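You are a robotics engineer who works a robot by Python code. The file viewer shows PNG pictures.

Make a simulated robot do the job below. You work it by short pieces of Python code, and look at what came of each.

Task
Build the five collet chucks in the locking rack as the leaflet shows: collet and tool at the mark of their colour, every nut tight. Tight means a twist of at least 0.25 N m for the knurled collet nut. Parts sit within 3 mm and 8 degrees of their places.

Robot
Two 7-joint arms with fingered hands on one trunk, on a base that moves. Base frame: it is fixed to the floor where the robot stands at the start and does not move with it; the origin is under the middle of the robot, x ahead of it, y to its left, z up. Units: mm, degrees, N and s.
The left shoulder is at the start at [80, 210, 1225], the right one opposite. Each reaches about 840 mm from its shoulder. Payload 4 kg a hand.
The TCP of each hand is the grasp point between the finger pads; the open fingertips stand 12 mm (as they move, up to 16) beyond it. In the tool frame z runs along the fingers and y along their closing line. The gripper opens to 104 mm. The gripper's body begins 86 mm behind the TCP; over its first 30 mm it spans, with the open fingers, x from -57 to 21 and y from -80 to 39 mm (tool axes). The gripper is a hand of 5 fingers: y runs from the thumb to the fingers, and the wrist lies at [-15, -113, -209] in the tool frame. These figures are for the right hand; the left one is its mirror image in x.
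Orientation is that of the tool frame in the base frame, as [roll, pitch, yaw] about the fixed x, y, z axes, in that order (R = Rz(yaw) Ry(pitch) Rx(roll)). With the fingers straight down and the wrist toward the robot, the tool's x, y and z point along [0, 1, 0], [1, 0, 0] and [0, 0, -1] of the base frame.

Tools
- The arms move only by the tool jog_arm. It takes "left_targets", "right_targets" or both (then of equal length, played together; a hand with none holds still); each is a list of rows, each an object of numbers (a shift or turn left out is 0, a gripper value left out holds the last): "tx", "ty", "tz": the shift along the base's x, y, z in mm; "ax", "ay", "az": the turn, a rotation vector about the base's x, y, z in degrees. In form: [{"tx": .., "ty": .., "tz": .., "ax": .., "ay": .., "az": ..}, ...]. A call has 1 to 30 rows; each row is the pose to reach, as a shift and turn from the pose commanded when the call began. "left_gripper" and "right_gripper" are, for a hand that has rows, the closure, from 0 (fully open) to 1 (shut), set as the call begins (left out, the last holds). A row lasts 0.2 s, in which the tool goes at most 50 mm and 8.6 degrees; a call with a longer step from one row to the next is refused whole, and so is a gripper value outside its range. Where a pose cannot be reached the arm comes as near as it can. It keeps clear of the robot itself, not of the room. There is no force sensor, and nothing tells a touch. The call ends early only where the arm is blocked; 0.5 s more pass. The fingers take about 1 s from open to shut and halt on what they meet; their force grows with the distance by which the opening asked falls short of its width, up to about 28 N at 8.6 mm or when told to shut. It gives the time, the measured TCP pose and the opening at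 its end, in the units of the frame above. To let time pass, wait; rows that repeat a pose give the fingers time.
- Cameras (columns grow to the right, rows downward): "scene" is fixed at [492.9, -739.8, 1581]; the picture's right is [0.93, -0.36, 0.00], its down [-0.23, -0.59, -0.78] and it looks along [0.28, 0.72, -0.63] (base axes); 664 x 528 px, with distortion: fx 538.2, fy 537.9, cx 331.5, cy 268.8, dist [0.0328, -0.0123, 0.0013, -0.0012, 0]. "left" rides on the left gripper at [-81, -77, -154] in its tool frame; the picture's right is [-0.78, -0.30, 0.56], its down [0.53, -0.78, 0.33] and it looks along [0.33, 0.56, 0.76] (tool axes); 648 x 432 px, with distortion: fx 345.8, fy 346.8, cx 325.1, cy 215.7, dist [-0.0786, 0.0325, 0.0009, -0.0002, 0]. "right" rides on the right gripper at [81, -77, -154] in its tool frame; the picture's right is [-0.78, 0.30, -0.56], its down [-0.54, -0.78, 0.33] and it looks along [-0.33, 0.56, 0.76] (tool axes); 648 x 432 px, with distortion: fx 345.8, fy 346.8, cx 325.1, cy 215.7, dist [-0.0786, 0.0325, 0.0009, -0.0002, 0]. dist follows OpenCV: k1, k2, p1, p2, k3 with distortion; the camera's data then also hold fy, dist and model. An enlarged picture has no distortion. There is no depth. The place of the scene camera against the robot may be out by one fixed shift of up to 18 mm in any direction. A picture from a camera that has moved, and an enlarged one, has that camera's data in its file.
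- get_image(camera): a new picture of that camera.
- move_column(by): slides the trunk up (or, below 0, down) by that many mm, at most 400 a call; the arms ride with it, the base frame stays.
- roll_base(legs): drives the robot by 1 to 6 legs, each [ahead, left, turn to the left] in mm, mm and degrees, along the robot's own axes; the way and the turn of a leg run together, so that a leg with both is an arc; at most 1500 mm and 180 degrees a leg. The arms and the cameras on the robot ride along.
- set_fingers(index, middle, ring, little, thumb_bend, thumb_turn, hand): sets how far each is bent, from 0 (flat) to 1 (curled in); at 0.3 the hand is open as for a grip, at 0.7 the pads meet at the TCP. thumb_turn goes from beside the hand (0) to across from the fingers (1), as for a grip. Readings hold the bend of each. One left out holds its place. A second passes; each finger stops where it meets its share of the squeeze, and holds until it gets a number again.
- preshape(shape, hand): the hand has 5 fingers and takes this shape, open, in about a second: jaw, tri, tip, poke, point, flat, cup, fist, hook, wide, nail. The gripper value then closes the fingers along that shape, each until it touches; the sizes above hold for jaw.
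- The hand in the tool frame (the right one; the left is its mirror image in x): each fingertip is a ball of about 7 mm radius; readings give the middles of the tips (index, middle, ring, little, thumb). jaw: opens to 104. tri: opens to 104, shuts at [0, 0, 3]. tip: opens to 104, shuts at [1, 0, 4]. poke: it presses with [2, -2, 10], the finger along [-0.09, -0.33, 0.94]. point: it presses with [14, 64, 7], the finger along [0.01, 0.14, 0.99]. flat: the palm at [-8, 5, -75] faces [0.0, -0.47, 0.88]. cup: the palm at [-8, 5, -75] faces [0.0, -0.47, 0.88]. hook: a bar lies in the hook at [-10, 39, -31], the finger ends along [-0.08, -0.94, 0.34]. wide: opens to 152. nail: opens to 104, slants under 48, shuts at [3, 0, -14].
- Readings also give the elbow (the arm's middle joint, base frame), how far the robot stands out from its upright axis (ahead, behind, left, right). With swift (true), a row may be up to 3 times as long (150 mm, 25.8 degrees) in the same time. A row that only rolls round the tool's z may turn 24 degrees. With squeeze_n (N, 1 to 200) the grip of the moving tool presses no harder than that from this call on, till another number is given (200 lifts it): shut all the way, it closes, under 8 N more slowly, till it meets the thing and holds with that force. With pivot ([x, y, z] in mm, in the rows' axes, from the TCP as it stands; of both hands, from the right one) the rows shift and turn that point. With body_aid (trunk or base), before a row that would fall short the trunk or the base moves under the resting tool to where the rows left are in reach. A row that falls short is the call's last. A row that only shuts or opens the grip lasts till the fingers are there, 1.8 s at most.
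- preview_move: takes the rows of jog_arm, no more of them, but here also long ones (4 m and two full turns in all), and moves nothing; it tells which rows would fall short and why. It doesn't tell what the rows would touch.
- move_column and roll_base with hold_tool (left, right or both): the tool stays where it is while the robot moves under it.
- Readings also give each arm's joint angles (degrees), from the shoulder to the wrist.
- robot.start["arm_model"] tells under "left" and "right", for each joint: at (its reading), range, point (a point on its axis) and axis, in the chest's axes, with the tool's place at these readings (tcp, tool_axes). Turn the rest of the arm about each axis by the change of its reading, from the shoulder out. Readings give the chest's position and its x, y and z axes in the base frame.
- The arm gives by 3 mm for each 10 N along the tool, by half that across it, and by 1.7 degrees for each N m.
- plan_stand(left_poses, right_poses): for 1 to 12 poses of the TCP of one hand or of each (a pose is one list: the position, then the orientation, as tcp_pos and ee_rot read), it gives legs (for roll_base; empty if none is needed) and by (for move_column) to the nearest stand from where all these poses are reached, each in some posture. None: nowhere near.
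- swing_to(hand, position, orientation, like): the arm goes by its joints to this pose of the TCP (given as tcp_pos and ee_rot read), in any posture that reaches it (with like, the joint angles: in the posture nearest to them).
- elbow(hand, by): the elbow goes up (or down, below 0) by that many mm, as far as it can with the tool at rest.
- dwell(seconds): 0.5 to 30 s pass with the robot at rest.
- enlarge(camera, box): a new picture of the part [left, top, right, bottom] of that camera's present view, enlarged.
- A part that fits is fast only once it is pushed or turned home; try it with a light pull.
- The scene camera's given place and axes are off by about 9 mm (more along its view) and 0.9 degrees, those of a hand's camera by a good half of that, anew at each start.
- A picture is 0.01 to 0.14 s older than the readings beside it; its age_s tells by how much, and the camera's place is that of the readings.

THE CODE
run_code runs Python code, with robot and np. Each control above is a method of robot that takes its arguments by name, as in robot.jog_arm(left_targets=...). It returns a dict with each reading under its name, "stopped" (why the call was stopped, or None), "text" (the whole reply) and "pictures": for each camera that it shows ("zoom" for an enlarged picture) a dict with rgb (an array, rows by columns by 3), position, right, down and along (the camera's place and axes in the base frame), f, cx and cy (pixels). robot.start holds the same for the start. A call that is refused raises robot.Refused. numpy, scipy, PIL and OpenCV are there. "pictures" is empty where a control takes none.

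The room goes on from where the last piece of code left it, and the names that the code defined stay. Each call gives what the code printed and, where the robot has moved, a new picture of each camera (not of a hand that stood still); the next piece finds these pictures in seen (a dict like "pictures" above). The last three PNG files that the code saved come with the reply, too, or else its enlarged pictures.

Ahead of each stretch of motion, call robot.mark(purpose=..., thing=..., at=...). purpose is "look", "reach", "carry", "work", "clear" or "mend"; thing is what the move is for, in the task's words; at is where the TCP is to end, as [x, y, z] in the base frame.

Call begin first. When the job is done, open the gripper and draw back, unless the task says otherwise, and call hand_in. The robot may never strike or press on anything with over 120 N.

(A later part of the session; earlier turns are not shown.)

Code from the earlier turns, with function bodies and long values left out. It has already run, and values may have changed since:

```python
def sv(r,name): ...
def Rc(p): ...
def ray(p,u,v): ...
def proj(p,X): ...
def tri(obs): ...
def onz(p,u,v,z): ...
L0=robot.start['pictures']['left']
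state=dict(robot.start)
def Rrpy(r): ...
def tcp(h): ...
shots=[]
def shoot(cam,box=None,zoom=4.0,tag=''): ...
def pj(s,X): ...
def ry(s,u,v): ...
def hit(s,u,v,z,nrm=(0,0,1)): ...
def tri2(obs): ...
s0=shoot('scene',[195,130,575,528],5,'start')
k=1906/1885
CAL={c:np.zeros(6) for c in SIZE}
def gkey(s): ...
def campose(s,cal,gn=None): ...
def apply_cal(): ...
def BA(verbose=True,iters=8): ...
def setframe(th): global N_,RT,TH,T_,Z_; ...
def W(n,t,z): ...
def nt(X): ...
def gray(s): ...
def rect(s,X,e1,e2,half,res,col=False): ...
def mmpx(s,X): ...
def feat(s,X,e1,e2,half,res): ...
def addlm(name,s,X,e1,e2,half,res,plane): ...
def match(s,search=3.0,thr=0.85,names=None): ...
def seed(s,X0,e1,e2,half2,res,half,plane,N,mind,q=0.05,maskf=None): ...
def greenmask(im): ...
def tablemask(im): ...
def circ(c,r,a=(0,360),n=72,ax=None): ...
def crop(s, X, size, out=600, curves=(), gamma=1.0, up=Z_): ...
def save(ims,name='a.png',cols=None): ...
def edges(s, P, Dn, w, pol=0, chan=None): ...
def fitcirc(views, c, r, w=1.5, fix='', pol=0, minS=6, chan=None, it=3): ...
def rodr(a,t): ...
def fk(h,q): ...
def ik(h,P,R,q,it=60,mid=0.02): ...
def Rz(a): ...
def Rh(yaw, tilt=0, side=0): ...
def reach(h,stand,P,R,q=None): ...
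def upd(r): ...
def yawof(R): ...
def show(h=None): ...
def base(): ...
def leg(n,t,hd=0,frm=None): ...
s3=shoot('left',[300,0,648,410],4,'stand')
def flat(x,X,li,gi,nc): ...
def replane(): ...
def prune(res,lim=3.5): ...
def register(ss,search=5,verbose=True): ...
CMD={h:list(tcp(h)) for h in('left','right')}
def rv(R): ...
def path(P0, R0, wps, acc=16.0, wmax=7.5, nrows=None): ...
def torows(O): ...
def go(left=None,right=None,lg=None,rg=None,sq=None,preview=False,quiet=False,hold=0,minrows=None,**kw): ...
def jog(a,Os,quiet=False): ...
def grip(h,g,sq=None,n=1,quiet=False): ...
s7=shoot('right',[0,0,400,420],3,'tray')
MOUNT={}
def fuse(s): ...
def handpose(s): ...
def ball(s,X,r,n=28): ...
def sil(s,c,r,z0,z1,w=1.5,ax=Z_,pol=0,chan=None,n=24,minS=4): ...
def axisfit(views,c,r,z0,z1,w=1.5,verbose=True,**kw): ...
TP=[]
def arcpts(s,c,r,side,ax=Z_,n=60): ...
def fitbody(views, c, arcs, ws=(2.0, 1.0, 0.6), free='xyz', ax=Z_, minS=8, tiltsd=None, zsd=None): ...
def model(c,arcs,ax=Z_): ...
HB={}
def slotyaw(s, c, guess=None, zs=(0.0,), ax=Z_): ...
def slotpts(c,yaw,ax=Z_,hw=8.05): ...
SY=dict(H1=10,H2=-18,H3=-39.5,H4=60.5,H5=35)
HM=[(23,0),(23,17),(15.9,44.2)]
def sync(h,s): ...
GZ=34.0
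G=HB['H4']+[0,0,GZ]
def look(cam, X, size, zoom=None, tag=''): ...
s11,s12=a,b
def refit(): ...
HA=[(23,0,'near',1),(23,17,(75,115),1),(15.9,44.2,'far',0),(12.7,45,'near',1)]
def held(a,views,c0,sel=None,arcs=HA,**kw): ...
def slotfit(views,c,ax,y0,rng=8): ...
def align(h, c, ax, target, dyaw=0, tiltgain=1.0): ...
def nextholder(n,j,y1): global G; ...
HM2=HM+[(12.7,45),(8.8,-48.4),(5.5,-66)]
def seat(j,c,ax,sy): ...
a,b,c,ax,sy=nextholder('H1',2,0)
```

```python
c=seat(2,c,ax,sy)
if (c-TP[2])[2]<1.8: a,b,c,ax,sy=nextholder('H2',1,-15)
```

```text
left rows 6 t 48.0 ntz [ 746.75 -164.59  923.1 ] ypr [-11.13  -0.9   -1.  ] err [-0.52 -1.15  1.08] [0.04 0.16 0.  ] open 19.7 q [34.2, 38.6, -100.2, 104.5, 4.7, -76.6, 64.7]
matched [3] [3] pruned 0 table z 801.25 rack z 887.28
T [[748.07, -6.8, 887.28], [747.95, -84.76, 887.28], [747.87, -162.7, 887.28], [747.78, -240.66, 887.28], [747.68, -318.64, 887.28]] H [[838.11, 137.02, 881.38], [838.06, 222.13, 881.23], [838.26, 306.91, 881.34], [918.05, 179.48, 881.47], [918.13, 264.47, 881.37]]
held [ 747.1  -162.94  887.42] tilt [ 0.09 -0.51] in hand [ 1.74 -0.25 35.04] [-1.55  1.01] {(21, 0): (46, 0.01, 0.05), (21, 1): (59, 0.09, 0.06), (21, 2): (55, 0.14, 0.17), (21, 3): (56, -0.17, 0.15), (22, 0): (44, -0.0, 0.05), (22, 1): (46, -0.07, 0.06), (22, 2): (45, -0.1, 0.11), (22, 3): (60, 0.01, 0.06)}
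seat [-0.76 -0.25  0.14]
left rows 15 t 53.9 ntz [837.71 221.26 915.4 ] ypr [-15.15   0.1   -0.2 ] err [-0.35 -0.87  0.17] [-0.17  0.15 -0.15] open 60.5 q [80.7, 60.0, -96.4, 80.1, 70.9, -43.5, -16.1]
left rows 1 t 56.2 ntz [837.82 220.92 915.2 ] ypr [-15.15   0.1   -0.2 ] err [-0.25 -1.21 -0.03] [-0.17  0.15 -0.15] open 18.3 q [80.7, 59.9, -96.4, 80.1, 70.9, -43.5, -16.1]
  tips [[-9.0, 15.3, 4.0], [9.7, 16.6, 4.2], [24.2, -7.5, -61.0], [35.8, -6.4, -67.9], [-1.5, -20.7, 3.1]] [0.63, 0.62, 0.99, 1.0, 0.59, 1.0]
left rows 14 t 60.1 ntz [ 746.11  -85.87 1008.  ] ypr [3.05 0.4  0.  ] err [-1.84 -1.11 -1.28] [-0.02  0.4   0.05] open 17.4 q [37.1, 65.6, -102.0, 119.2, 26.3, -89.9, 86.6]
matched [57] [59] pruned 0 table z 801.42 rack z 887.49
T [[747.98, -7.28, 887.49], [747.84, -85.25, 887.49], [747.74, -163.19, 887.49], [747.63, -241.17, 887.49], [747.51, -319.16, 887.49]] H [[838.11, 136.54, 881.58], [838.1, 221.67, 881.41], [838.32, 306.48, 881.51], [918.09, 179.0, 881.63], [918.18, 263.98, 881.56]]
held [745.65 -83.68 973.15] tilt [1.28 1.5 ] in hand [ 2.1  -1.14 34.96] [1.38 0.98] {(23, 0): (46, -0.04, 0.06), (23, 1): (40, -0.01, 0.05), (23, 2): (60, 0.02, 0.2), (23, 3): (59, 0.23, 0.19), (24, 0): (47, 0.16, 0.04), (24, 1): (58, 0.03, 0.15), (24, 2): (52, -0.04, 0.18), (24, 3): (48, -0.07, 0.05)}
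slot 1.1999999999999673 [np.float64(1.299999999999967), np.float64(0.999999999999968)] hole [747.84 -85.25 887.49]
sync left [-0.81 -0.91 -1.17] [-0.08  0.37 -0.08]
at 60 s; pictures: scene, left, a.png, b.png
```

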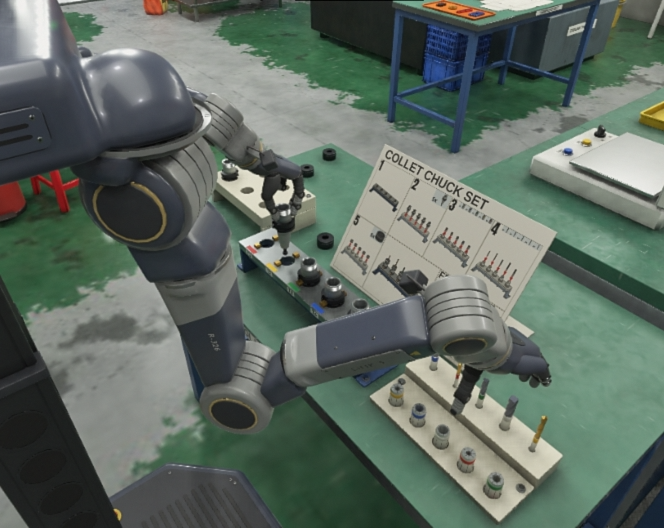

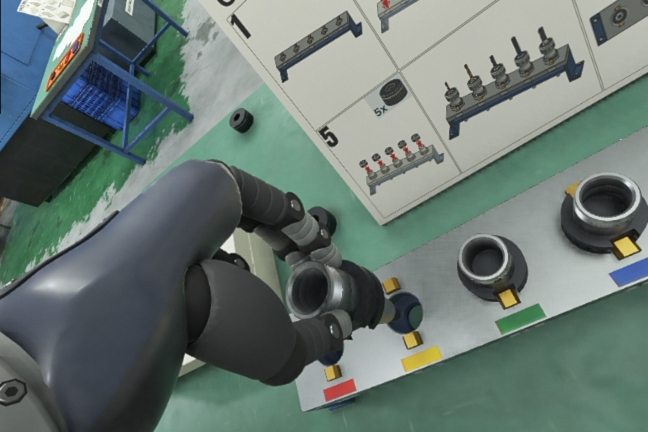

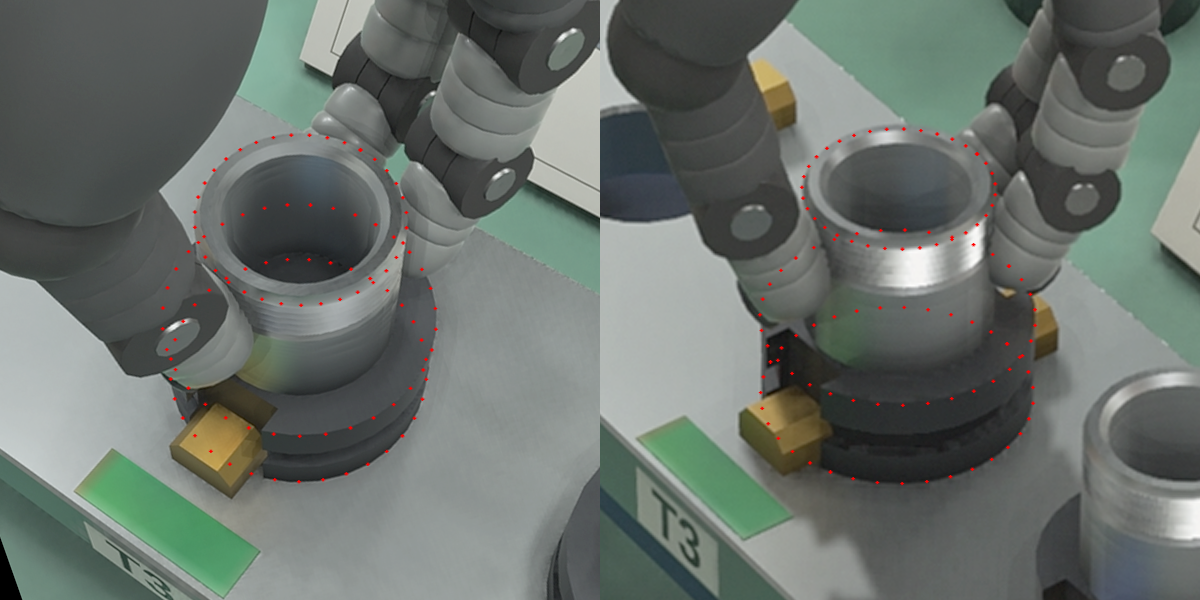

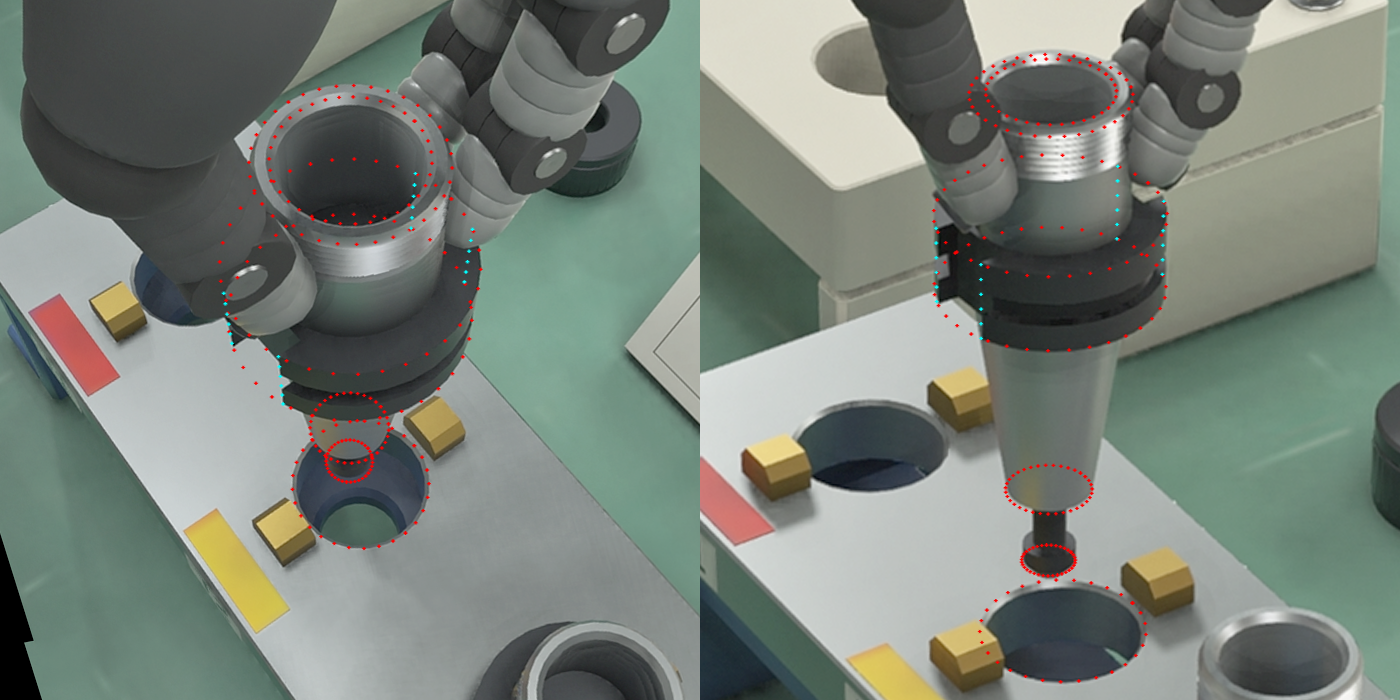

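```python
c=seat(1,c,ax,sy)
if (c-TP[1])[2]<1.8: a,b,c,ax,sy=nextholder('H3',0,-22)
```

```text
left rows 6 t 61.6 ntz [747.01 -87.39 922.8 ] ypr [ 1.92 -1.2   1.4 ] err [-1.46  0.78  0.69] [ 0.03 -0.22  0.21] open 17.4 q [37.6, 58.6, -115.7, 109.7, 12.4, -80.3, 91.5]
matched [2] [2] pruned 0 table z 801.33 rack z 887.41
T [[747.9, -7.45, 887.41], [747.74, -85.42, 887.41], [747.63, -163.37, 887.41], [747.51, -241.35, 887.41], [747.38, -319.34, 887.41]] H [[838.05, 136.37, 881.49], [838.06, 221.5, 881.33], [838.29, 306.31, 881.43], [918.05, 178.82, 881.54], [918.14, 263.81, 881.48]]
held [747.53 -85.9  888.69] tilt [-0.12  0.55] in hand [ 1.1  -1.66 34.17] [1.98 1.11] {(25, 0): (46, -0.02, 0.05), (25, 1): (35, -0.02, 0.05), (25, 2): (56, -0.09, 0.16), (25, 3): (58, 0.19, 0.18), (26, 0): (35, -0.02, 0.07), (26, 1): (53, 0.02, 0.11), (26, 2): (52, -0.11, 0.13), (26, 3): (51, -0.07, 0.06)}
seat [-0.21 -0.48  1.28]
left rows 15 t 67.6 ntz [837.94 308.08 917.1 ] ypr [-21.95   0.1    0.  ] err [-0.35  1.77  1.67] [0.04 0.09 0.05] open 59.5 q [77.0, 73.3, -106.7, 62.0, 113.0, -39.6, -51.9]
left rows 1 t 69.5 ntz [838.04 308.05 916.8 ] ypr [-21.95   0.1    0.  ] err [-0.25  1.74  1.37] [0.04 0.09 0.05] open 22.9 q [77.0, 73.2, -106.6, 61.9, 113.0, -39.7, -52.0]
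  tips [[-9.9, 17.5, 4.1], [8.9, 18.1, 4.7], [25.4, -6.6, -57.2], [35.6, -7.8, -64.2], [-0.9, -20.0, 2.6]] [0.61, 0.62, 0.96, 0.98, 0.6, 1.0]
left rows 15 t 74.1 ntz [ 747.45   -7.85 1010.5 ] ypr [17.25 -0.2   0.1 ] err [-0.45 -0.39  1.09] [ 0.16 -0.16 -0.25] open 18.0 q [48.5, 71.8, -106.8, 122.9, 28.6, -90.5, 96.3]
matched [44] [45] pruned 1 table z 801.30 rack z 887.41
T [[747.97, -7.79, 887.41], [747.8, -85.76, 887.41], [747.69, -163.71, 887.41], [747.57, -241.7, 887.41], [747.45, -319.69, 887.41]] H [[838.17, 136.07, 881.45], [838.17, 221.2, 881.27], [838.42, 306.06, 881.36], [918.19, 178.52, 881.5], [918.28, 263.52, 881.41]]
held [748.22  -6.45 974.82] tilt [1.09 0.87] in hand [ 0.96  0.33 35.95] [0.59 1.49] {(27, 0): (50, -0.03, 0.05), (27, 1): (31, -0.01, 0.05), (27, 2): (60, -0.03, 0.17), (27, 3): (60, 0.25, 0.2), (28, 0): (34, 0.17, 0.03), (28, 1): (38, -0.02, 0.05), (28, 2): (49, 0.02, 0.11), (28, 3): (44, -0.04, 0.04)}
slot -4.2000000000000135 [np.float64(-4.400000000000013), np.float64(-3.7000000000000153)] hole [747.97  -7.79 887.41]
sync left [ 0.2  -0.09  1.36] [ 0.14 -0.15 -0.23]
at 74 s; pictures: scene, left, a.png, b.png
```

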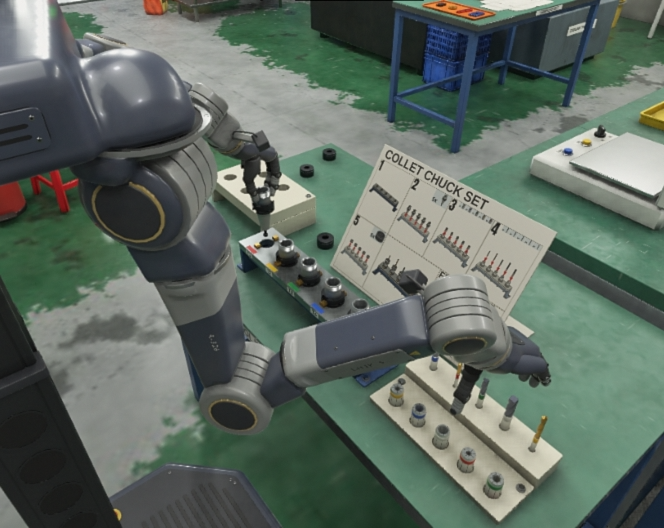

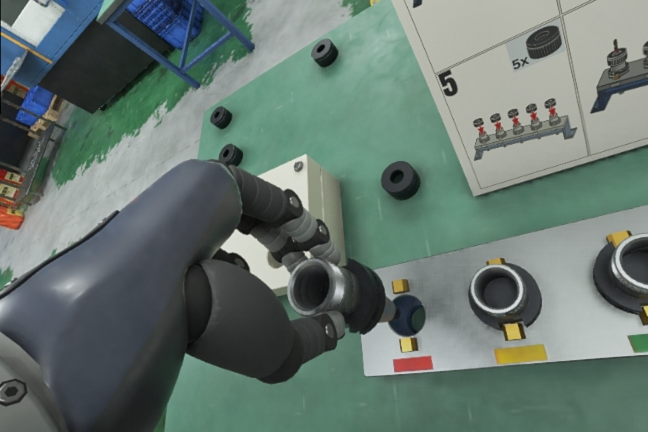

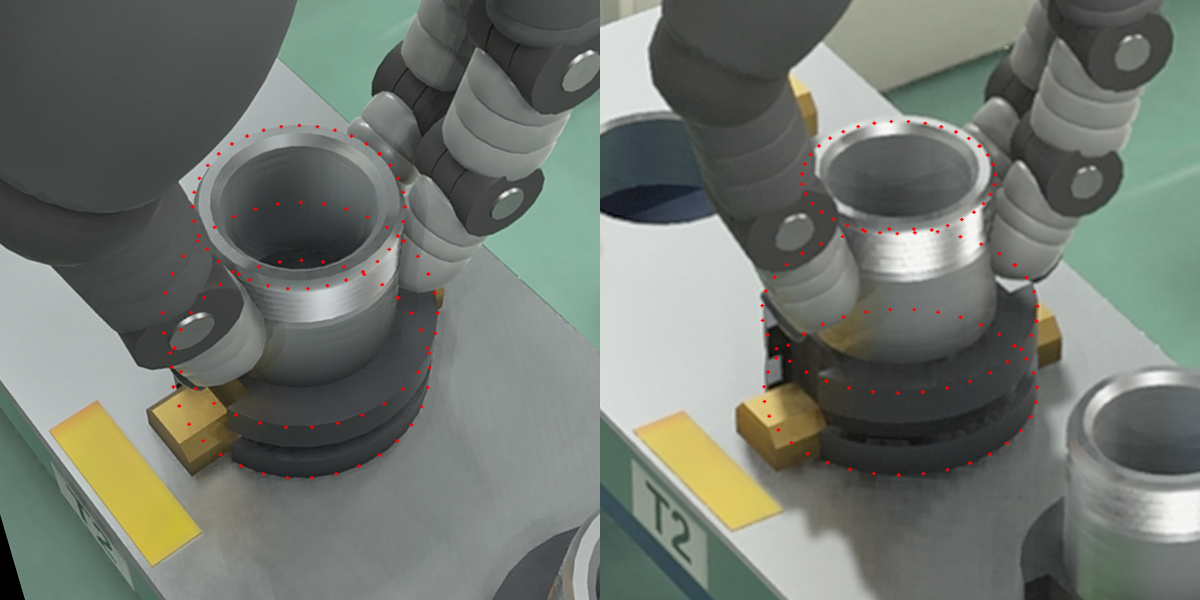

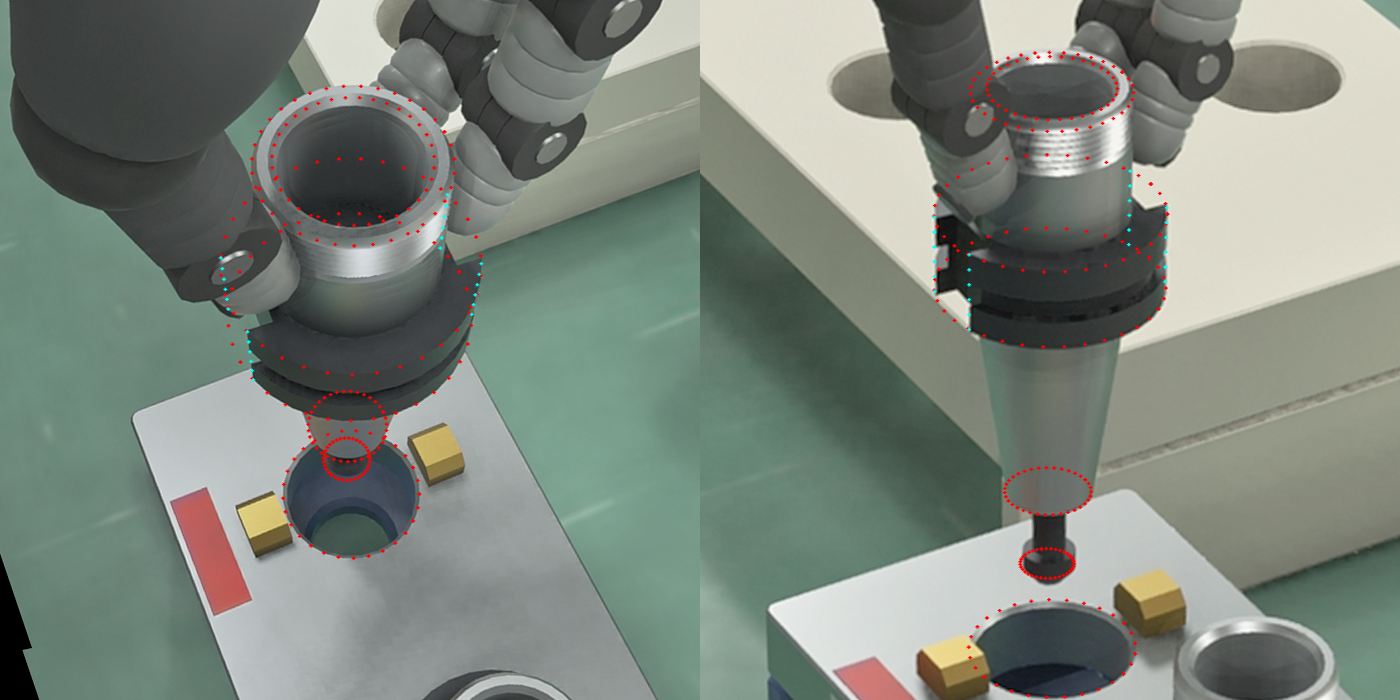

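```python
c=seat(0,c,ax,sy)
s13=shots[13]
CO={};TO={}
for n,u7,u11 in [('y',(111,775),(849,643)),('b',(356,868),(923,494)),('w',(562,947),(994,349)),('r',(744,1013),(1065,204)),('g',(899,1072),(1135,65))]:
    X,e=tri2([(s7,*u7),(s11,*u11)]);CO[n]=X;print('collet',n,nt(X),e)
for n,u7,u11,b7,b11 in [('b',(364,312),(510,463),(340,503),(599,578)),('r',(571,505),(613,369),(524,595),(661,457)),('g',(763,598),(680,215),(686,677),(723,336)),('w',(936,679),(746,66),(829,748),(784,217)),('y',(1104,746),None,(956,812),(843,99))]:
    B,e=tri2([(s7,*b7),(s11,*b11)]);X,e2=tri2([(s7,*u7),(s11,*u11) if u11 else (s0,1729*k,1414*k)]);TO[n]=(B,X);print('tool',n,nt(B),e,nt(X),e2)
save([crop(s,CO[n]-[0,0,12],50,400,[circ(CO[n],10,n=30)],0.8) for s in (s0,s11) for n in CO],'b.png',5)
save([crop(s,TO[n][0]+[0,0,40],50,(300,600),[],0.8) for s in (s0,) for n in TO],'c.png',5)
```

```text
left rows 6 t 75.7 ntz [747.79  -9.51 923.6 ] ypr [21.44 -1.2   0.7 ] err [ 0.5  -0.03  0.57] [-0.    0.31 -0.03] open 18.9 q [46.6, 62.6, -120.3, 112.4, 14.4, -85.6, 105.8]
matched [2] [1] pruned 0 table z 801.41 rack z 887.51
T [[747.95, -7.66, 887.51], [747.78, -85.63, 887.51], [747.68, -163.57, 887.51], [747.56, -241.56, 887.51], [747.44, -319.55, 887.51]] H [[838.14, 136.19, 881.54], [838.14, 221.32, 881.38], [838.38, 306.18, 881.46], [918.14, 178.64, 881.62], [918.24, 263.64, 881.51]]
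held [747.76  -7.28 886.82] tilt [0.31 0.63] in hand [ 1.25 -0.03 36.38] [1.1  1.75] {(29, 0): (52, 0.02, 0.05), (29, 1): (32, 0.1, 0.1), (29, 2): (60, 0.19, 0.22), (29, 3): (55, 0.15, 0.13), (30, 0): (39, 0.05, 0.06), (30, 1): (48, -0.15, 0.06), (30, 2): (45, -0.0, 0.12), (30, 3): (42, -0.04, 0.03)}
seat [-0.19  0.37 -0.69]
collet y [ 722.38 -449.32  847.27] [0.07, 0.07]
collet b [ 722.25 -501.45  847.  ] [0.06, 0.06]
collet w [ 722.16 -553.09  846.78] [0.17, 0.17]
collet r [ 722.56 -605.86  846.39] [0.05, 0.05]
collet g [ 722.61 -658.66  844.75] [0.12, 0.12]
tool b [ 812.14 -449.74  835.64] [0.2, 0.2] [ 811.76 -449.43  923.36] [0.26, 0.26]
tool r [ 812.6  -501.47  834.78] [0.05, 0.05] [ 812.97 -501.64  893.01] [0.02, 0.02]
tool g [ 812.56 -553.79  834.62] [0.03, 0.03] [ 810.9  -553.2   902.61] [0.23, 0.23]
tool w [ 812.56 -605.81  834.82] [0.21, 0.21] [ 811.39 -604.9   908.22] [0.08, 0.08]
tool y [ 812.49 -657.65  835.41] [0.05, 0.05] [ 812.27 -657.09  919.05] [0.52, 0.52]
at 76 s; pictures: scene, left, a.png, b.png, c.png
```

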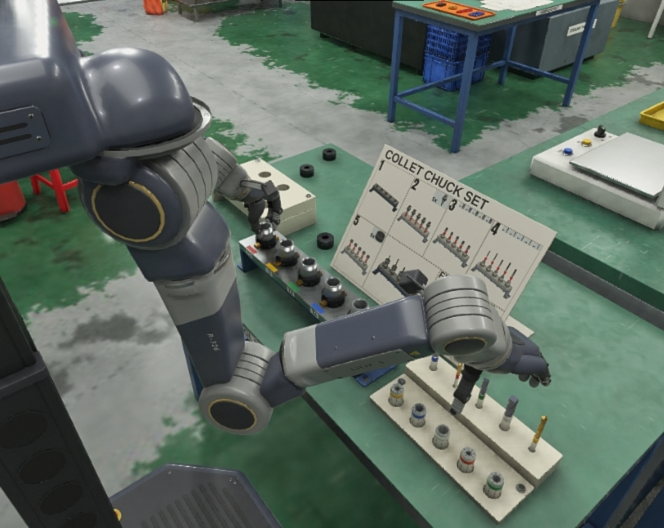

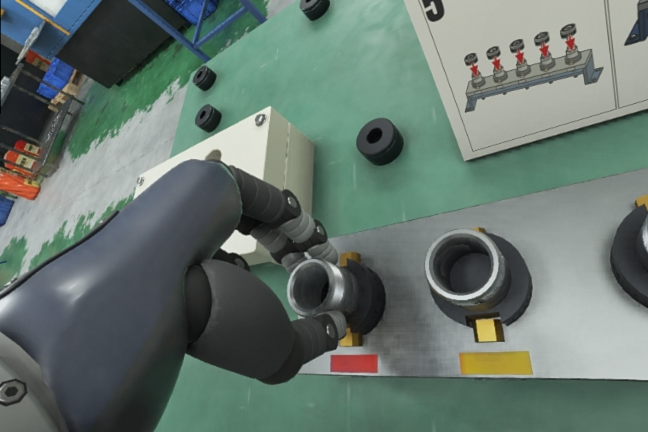

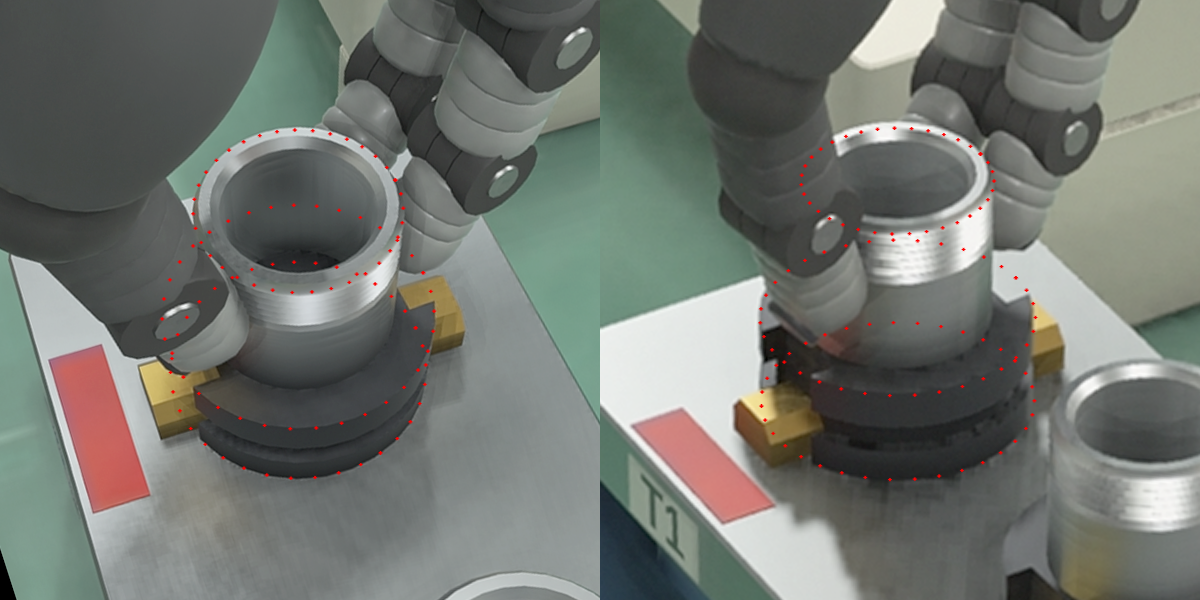

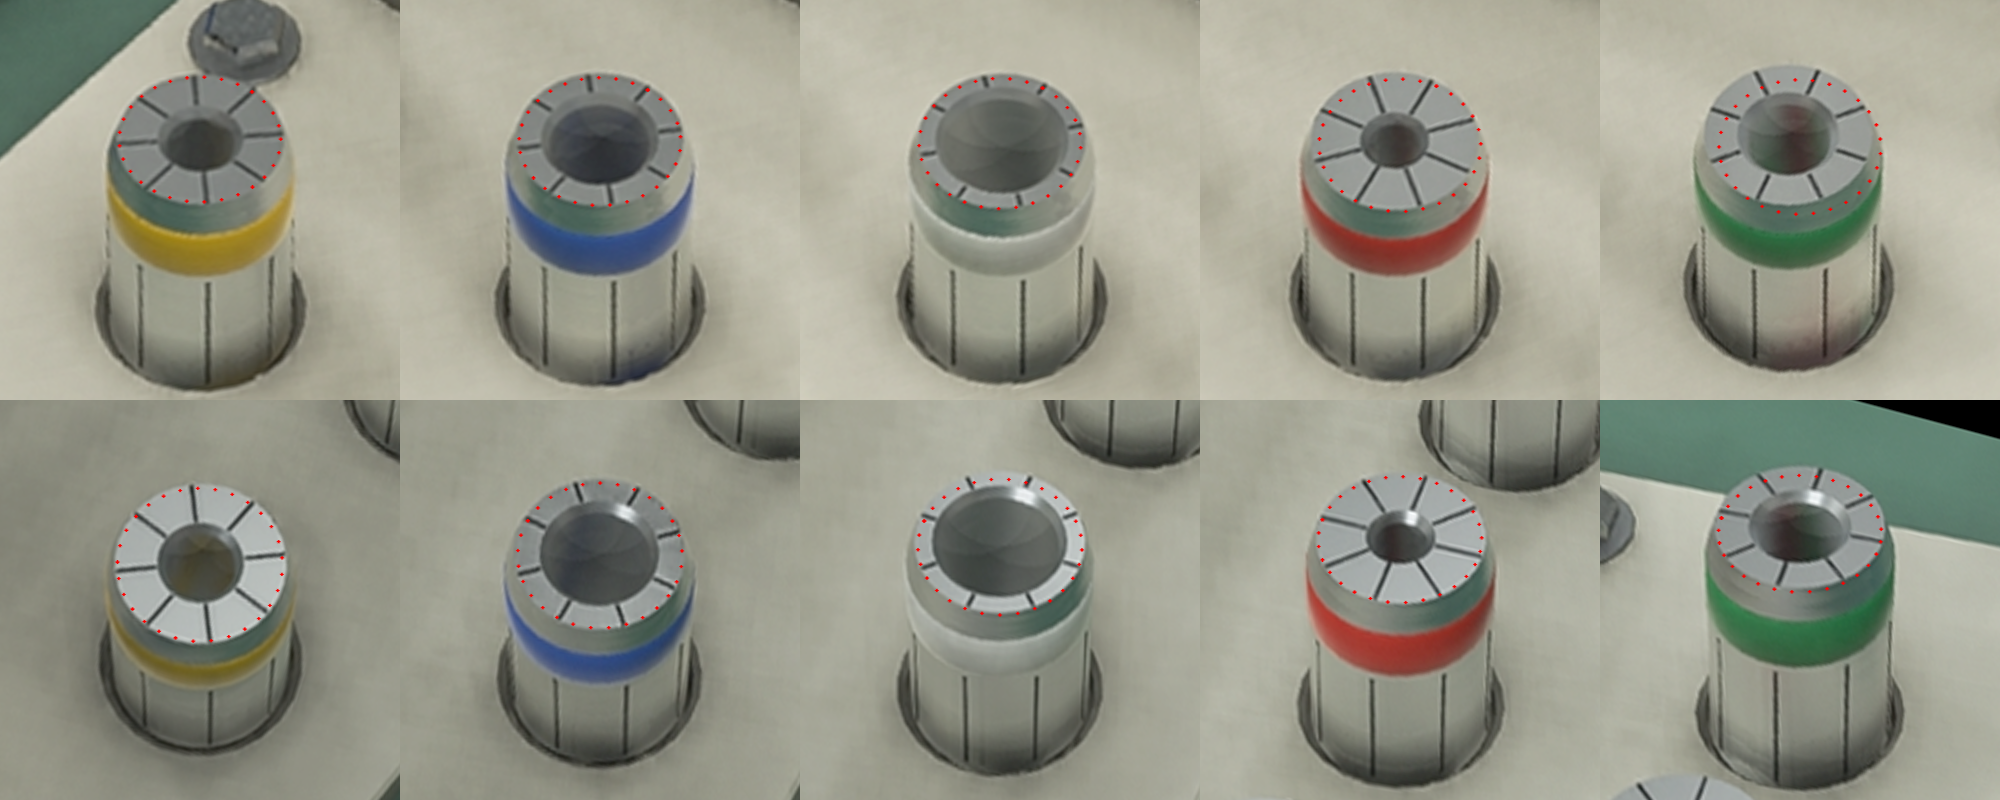

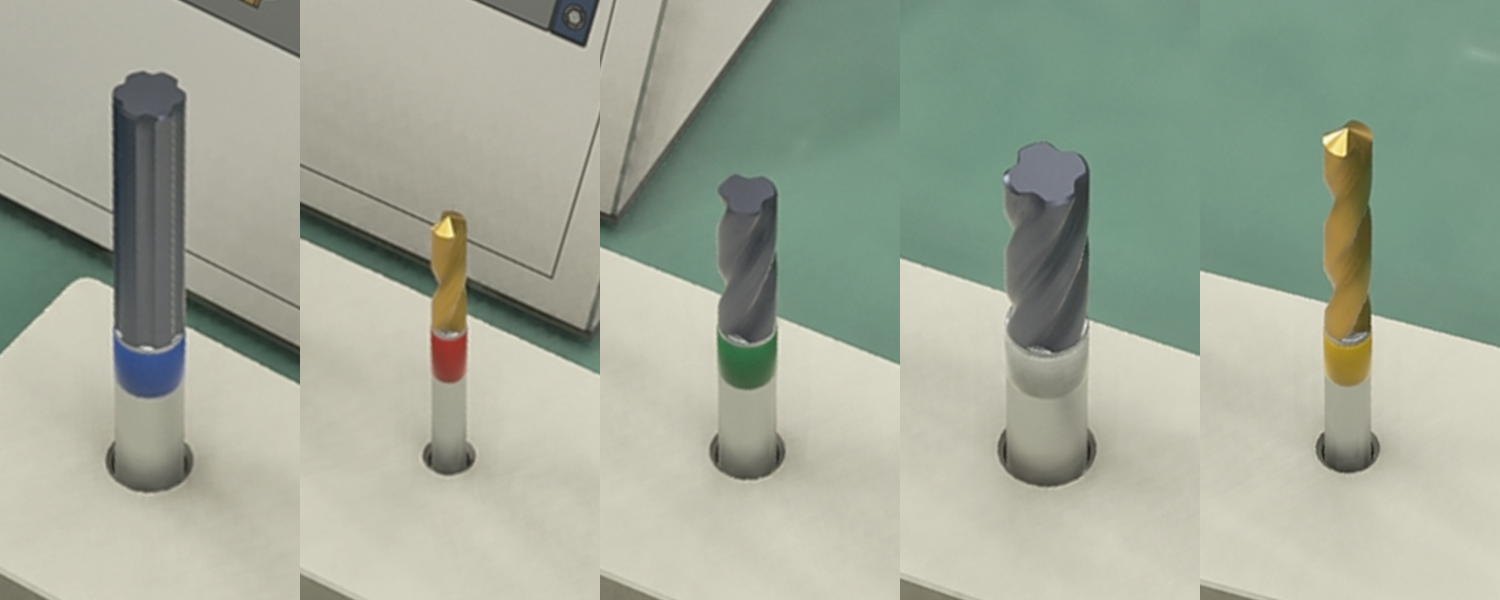

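```python
def camat(h,P,R):
    mp,mR=MOUNT[h];pp,RR=campose(dict(p0=P+R@mp,R0=R@mR),CAL[h]);p=dict(L0);p['position']=pp;p['right'],p['down'],p['along']=RR.T;return p
pts=np.array([c+[0,0,z] for c in(TP[0],TP[2],TP[4]) for z in(40,110)])
st=(base()[0],base()[1],base()[2],base()[3])
for P,yw,tl,sd in [((830,190,1000),-40,0,0),((850,220,980),-50,0,0),((850,200,980),-45,0,-20),((870,190,990),-45,0,-30),((860,170,1000),-45,10,-30),((760,190,960),-45,0,-20),((740,170,980),-35,0,-25),((880,200,1000),-40,0,-35)]:
    R=Rh(yw,tl,sd);p=camat('left',W(*P),R);q,e,pp=reach('left',st,W(*P),R,state['left_joint angles'])
    print(P,yw,tl,sd,'cam',nt(p['position']).round(),'err %.1f'%e,q.round(),'elbow',pp[3].round(),proj(p,pts).round().astype(int).tolist())
CA=[(10.4,0,'all',0),(11.5,-11,'near',0)]
for n in CO:
    c,ax,q=fitbody([s0,s7,s11],np.r_[CO[n][:2],847.2],CA[:1]);print(n,nt(c),q);CO[n]=c
for d in(20,25,30,35):
    c,ax,q=fitbody([s3],HB['H1']+[0,0,45-d],[(11.8,0,'far',0)],free='z',ws=(2.5,1.5,1));print(d,(c-HB['H1'])[2],q)
save([crop(s3,HB['H1']+[0,0,35],45,600,[circ(HB['H1']+[0,0,z],r,n=30) for r,z in((11.8,43.5),(13.3,45),(11.8,15))],0.6),crop(s0,CO['b']-[0,0,15],55,600,[circ(CO['b']+[0,0,z],r,n=30) for r,z in((10.4,0),(11.5,-4),(11.5,-11),(12.8,-33))],0.8)])
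```

```text
(830, 190, 1000) -40 0 0 cam [ 718.  172. 1158.] err 0.1 [  58.  108. -143.   81.    4.   28.   90.] elbow [ 547.  284. 1428.] [[600, 70], [612, -26], [681, -132], [770, -354], [831, -413], [1174, -1065]]
(850, 220, 980) -50 0 0 cam [ 737.  222. 1138.] err 0.1 [  59.   98. -136.   64.  -10.   44.   89.] elbow [ 552.  299. 1374.] [[583, -7], [592, -131], [612, -181], [663, -401], [662, -366], [784, -768]]
(850, 200, 980) -45 0 -20 cam [ 779.  234. 1157.] err 0.1 [  53.   89. -132.   45.  -12.   65.  104.] elbow [ 578.  289. 1327.] [[565, 119], [602, 38], [592, 5], [631, -87], [613, -77], [659, -180]]
(870, 190, 990) -45 0 -30 cam [ 821.  246. 1169.] err 0.1 [  43.   82. -134.   22.   -6.   84.  108.] elbow [ 621.  252. 1292.] [[557, 178], [601, 114], [574, 78], [613, 12], [586, 12], [621, -53]]
(860, 170, 1000) -45 10 -30 cam [ 790.  247. 1163.] err 0.1 [  49.   84. -132.   35.   -0.   78.  101.] elbow [ 594.  277. 1301.] [[543, 214], [572, 148], [557, 121], [580, 60], [565, 63], [585, 9]]
(760, 190, 960) -45 0 -20 cam [ 689.  224. 1137.] err 0.1 [  66.   94. -137.   69.  -10.   53.   98.] elbow [ 520.  317. 1355.] [[450, 92], [453, 10], [494, -11], [507, -97], [526, -85], [546, -176]]
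(740, 170, 980) -35 0 -25 cam [ 673.  204. 1159.] err 0.1 [  69.   99. -140.   80.   -2.   46.  102.] elbow [ 501.  319. 1384.] [[448, 142], [460, 72], [516, 46], [538, -27], [565, -22], [595, -99]]
(880, 200, 1000) -40 0 -35 cam [ 836.  263. 1178.] err 0.0 [  39.   76. -106.    7.  -30.   93.  115.] elbow [ 625.  238. 1250.] [[566, 213], [617, 159], [590, 121], [633, 64], [605, 60], [644, 5]]
y [ 722.39 -449.44  847.36] {(0, 0): (59, -0.02, 0.05), (7, 0): (60, 0.02, 0.04), (11, 0): (60, -0.02, 0.05)}
b [ 722.35 -501.4   847.28] {(0, 0): (56, -0.03, 0.05), (7, 0): (60, 0.03, 0.05), (11, 0): (56, -0.03, 0.05)}
w [ 722.3  -553.38  847.38] {(0, 0): (57, -0.08, 0.04), (7, 0): (56, -0.02, 0.05), (11, 0): (52, -0.03, 0.04)}
r [ 722.25 -605.33  847.37] {(0, 0): (58, -0.03, 0.05), (7, 0): (59, -0.02, 0.05), (11, 0): (56, -0.03, 0.05)}
g [ 722.23 -657.31  847.29] {(0, 0): (60, -0.03, 0.05), (7, 0): (58, 0.02, 0.04), (11, 0): (60, -0.03, 0.04)}
20 18.15327417994456 {(3, 0): (59, 0.01, 0.05)}
25 18.131035719758188 {(3, 0): (60, 0.01, 0.05)}
30 18.145797543558388 {(3, 0): (60, 0.01, 0.05)}
35 18.134234776324888 {(3, 0): (60, 0.01, 0.05)}
at 76 s; pictures: a.png
```

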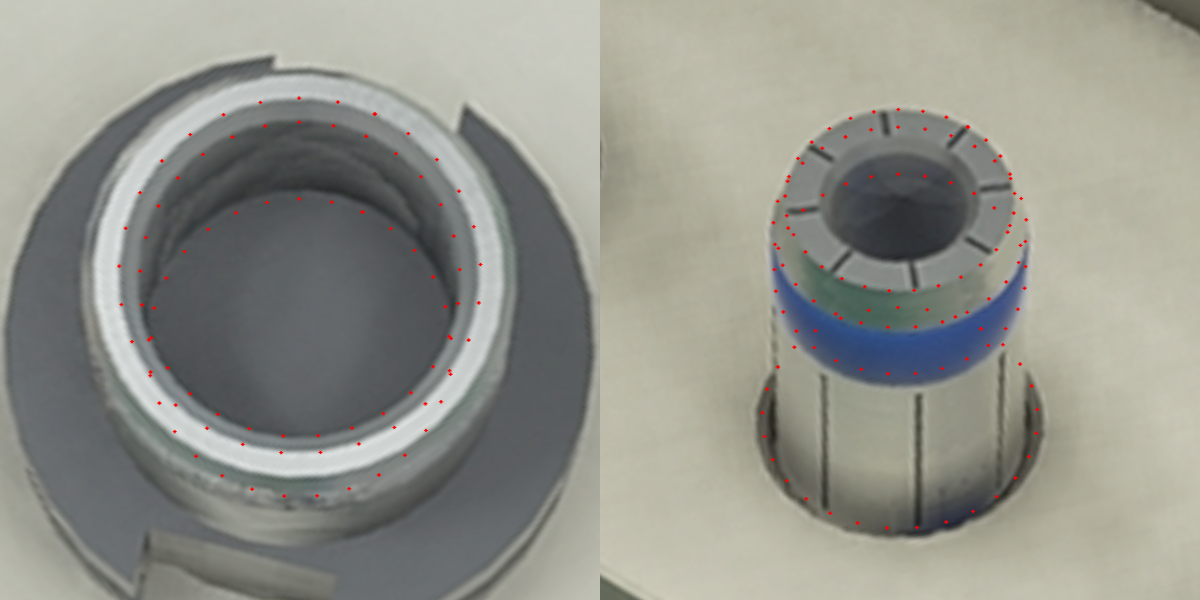

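```python
PK=(W(835,175,968),Rh(-38,15,-32));p=camat('left',*PK);q,e,pp=reach('left',st,*PK,state['left_joint angles']);print(nt(p['position']),e,q,proj(p,pts).round().tolist())
P,R=CMD['left'];sync('right',s7)
wl=[(P+[0,0,75],R,30,40),(*PK,45)]
CZ=-5.0
G=CO['r']+[0,0,CZ];wr=[(G+[0,0,80],Rh(5),40,30),(G+[0,0,35],Rh(5),30)]
go(wl,wr,preview=True)
robot.mark(purpose='clear',thing='chuck holder',at=PK[0].tolist())
grip('left',0.42,quiet=True)
robot.mark(purpose='reach',thing='red collet',at=G.tolist())
upd(robot.preshape(shape='tri',hand='right'))
go(wl,wr,rg=0.5)
a=shoot('right',[0,0,430,432],3,'over red collet');fuse(a);a['tips']=np.array(state['right_fingertips'])
sL=shoot('left',[370,0,648,330],4,'park');fuse(sL);register([a,sL]);refit()
save([a],'a.png');save([sL],'b.png');print(a['tips'])
```

```text
[ 749.06  256.36 1121.5 ] 0.08950189271259852 [  57.59   79.76 -131.9    41.59    2.7    71.87   96.21] [[546.0, 203.0], [574.0, 124.0], [574.0, 122.0], [598.0, 54.0], [591.0, 73.0], [613.0, 14.0]]
sync right [-0.18  0.14  0.1 ] [ 0. -0.  0.]
14 every row is in reach
left fingertips at the last pose, as now bent (base frame): [[761.0, 394.0, 973.0], [768.0, 407.0, 964.0], [755.0, 465.0, 1007.0], [758.0, 478.0, 1004.0], [732.0, 415.0, 959.0]]
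right fingertips at the last pose, as now bent (base frame): [[917.0, -345.0, 874.0], [924.0, -360.0, 873.0], [930.0, -376.0, 877.0], [934.0, -391.0, 896.0], [810.0, -393.0, 876.0]]
left rows 14 t 82.9 ntz [833.78 175.24 967.9 ] ypr [-37.77 -15.14 -32.04] err [-1.22  0.24 -0.1 ] [-0.11 -0.09  0.22] open 59.8 q [60.1, 51.6, -53.5, 44.2, 99.3, -88.8, -61.3]
right rows 14 t 82.9 ntz [ 721.99 -604.94  877.7 ] ypr [4.85 0.3  0.  ] err [-0.26  0.39  0.33] [-0.03  0.3  -0.15] open 51.8 q [48.7, 9.1, 3.3, 90.1, 30.2, -78.8, -57.7]
scene [-2.15 -7.34 11.17  0.2   0.49 -0.1 ] sd [0.78 0.86 0.96 0.02 0.03 0.02]
left [ 0.39 -5.61 -2.18  0.05  0.44 -0.07] sd [0.63 0.59 0.65 0.03 0.03 0.03]
right [-2.5  -4.63  2.54 -0.29  0.08 -0.33] sd [0.75 0.64 0.69 0.04 0.04 0.05]
11 left overT5 41 med 0.07 p90 0.40 [ 0.5   0.79  0.84 -0.06 -0.06  0.04]
13 left  4 med 0.24 p90 0.42 [ 0.46 -0.67 -0.71 -0.06  0.08 -0.05]
15 left over T4 57 med 0.07 p90 0.20 [-0.48 -0.14  0.21  0.03 -0.03  0.04]
17 left  4 med 0.25 p90 0.52 [-0.56 -0.67  0.2   0.03 -0.03 -0.01]
19 left over T3 58 med 0.07 p90 0.19 [-0.09  0.05  0.14 -0.03 -0.07  0.07]
21 left  3 med 0.29 p90 0.34 [-0.67  0.43 -0.01  0.01  0.04 -0.  ]
23 left over T2 59 med 0.08 p90 0.20 [ 0.68  0.19  0.16 -0.02 -0.02 -0.08]
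25 left  2 med 0.06 p90 0.09 [ 0.32 -0.14  0.08 -0.01 -0.01 -0.02]
27 left over T1 44 med 0.11 p90 0.31 [ 0.46  0.47  0.03 -0.04 -0.02  0.05]
29 left  1 med 0.04 p90 0.04 [-0.13 -0.14 -0.07 -0.    0.    0.  ]
31 right over red collet 16 med 0.19 p90 0.52 [ 0.25 -0.09  0.15 -0.03 -0.02 -0.  ]
32 left park 105 med 0.07 p90 0.22 [ 0.24 -0.03 -0.04  0.04  0.05 -0.  ]
matched [17, 106] [16, 105] pruned 0 table z 801.12 rack z 887.24
T [[747.93, -7.44, 887.24], [747.78, -85.42, 887.24], [747.71, -163.36, 887.24], [747.64, -241.36, 887.24], [747.56, -319.34, 887.24]] H [[838.06, 136.44, 881.28], [838.02, 221.57, 881.09], [838.23, 306.43, 881.16], [918.03, 178.9, 881.34], [918.09, 263.89, 881.26]]
[[  9.3  32.5   3.5]
 [ -9.4  33.5   3.8]
 [-25.3  -7.1 -54.6]
 [-36.2  -8.1 -62.3]
 [ -0.1 -34.1   2.8]]
at 83 s; pictures: scene, right, left, a.png, b.png
```

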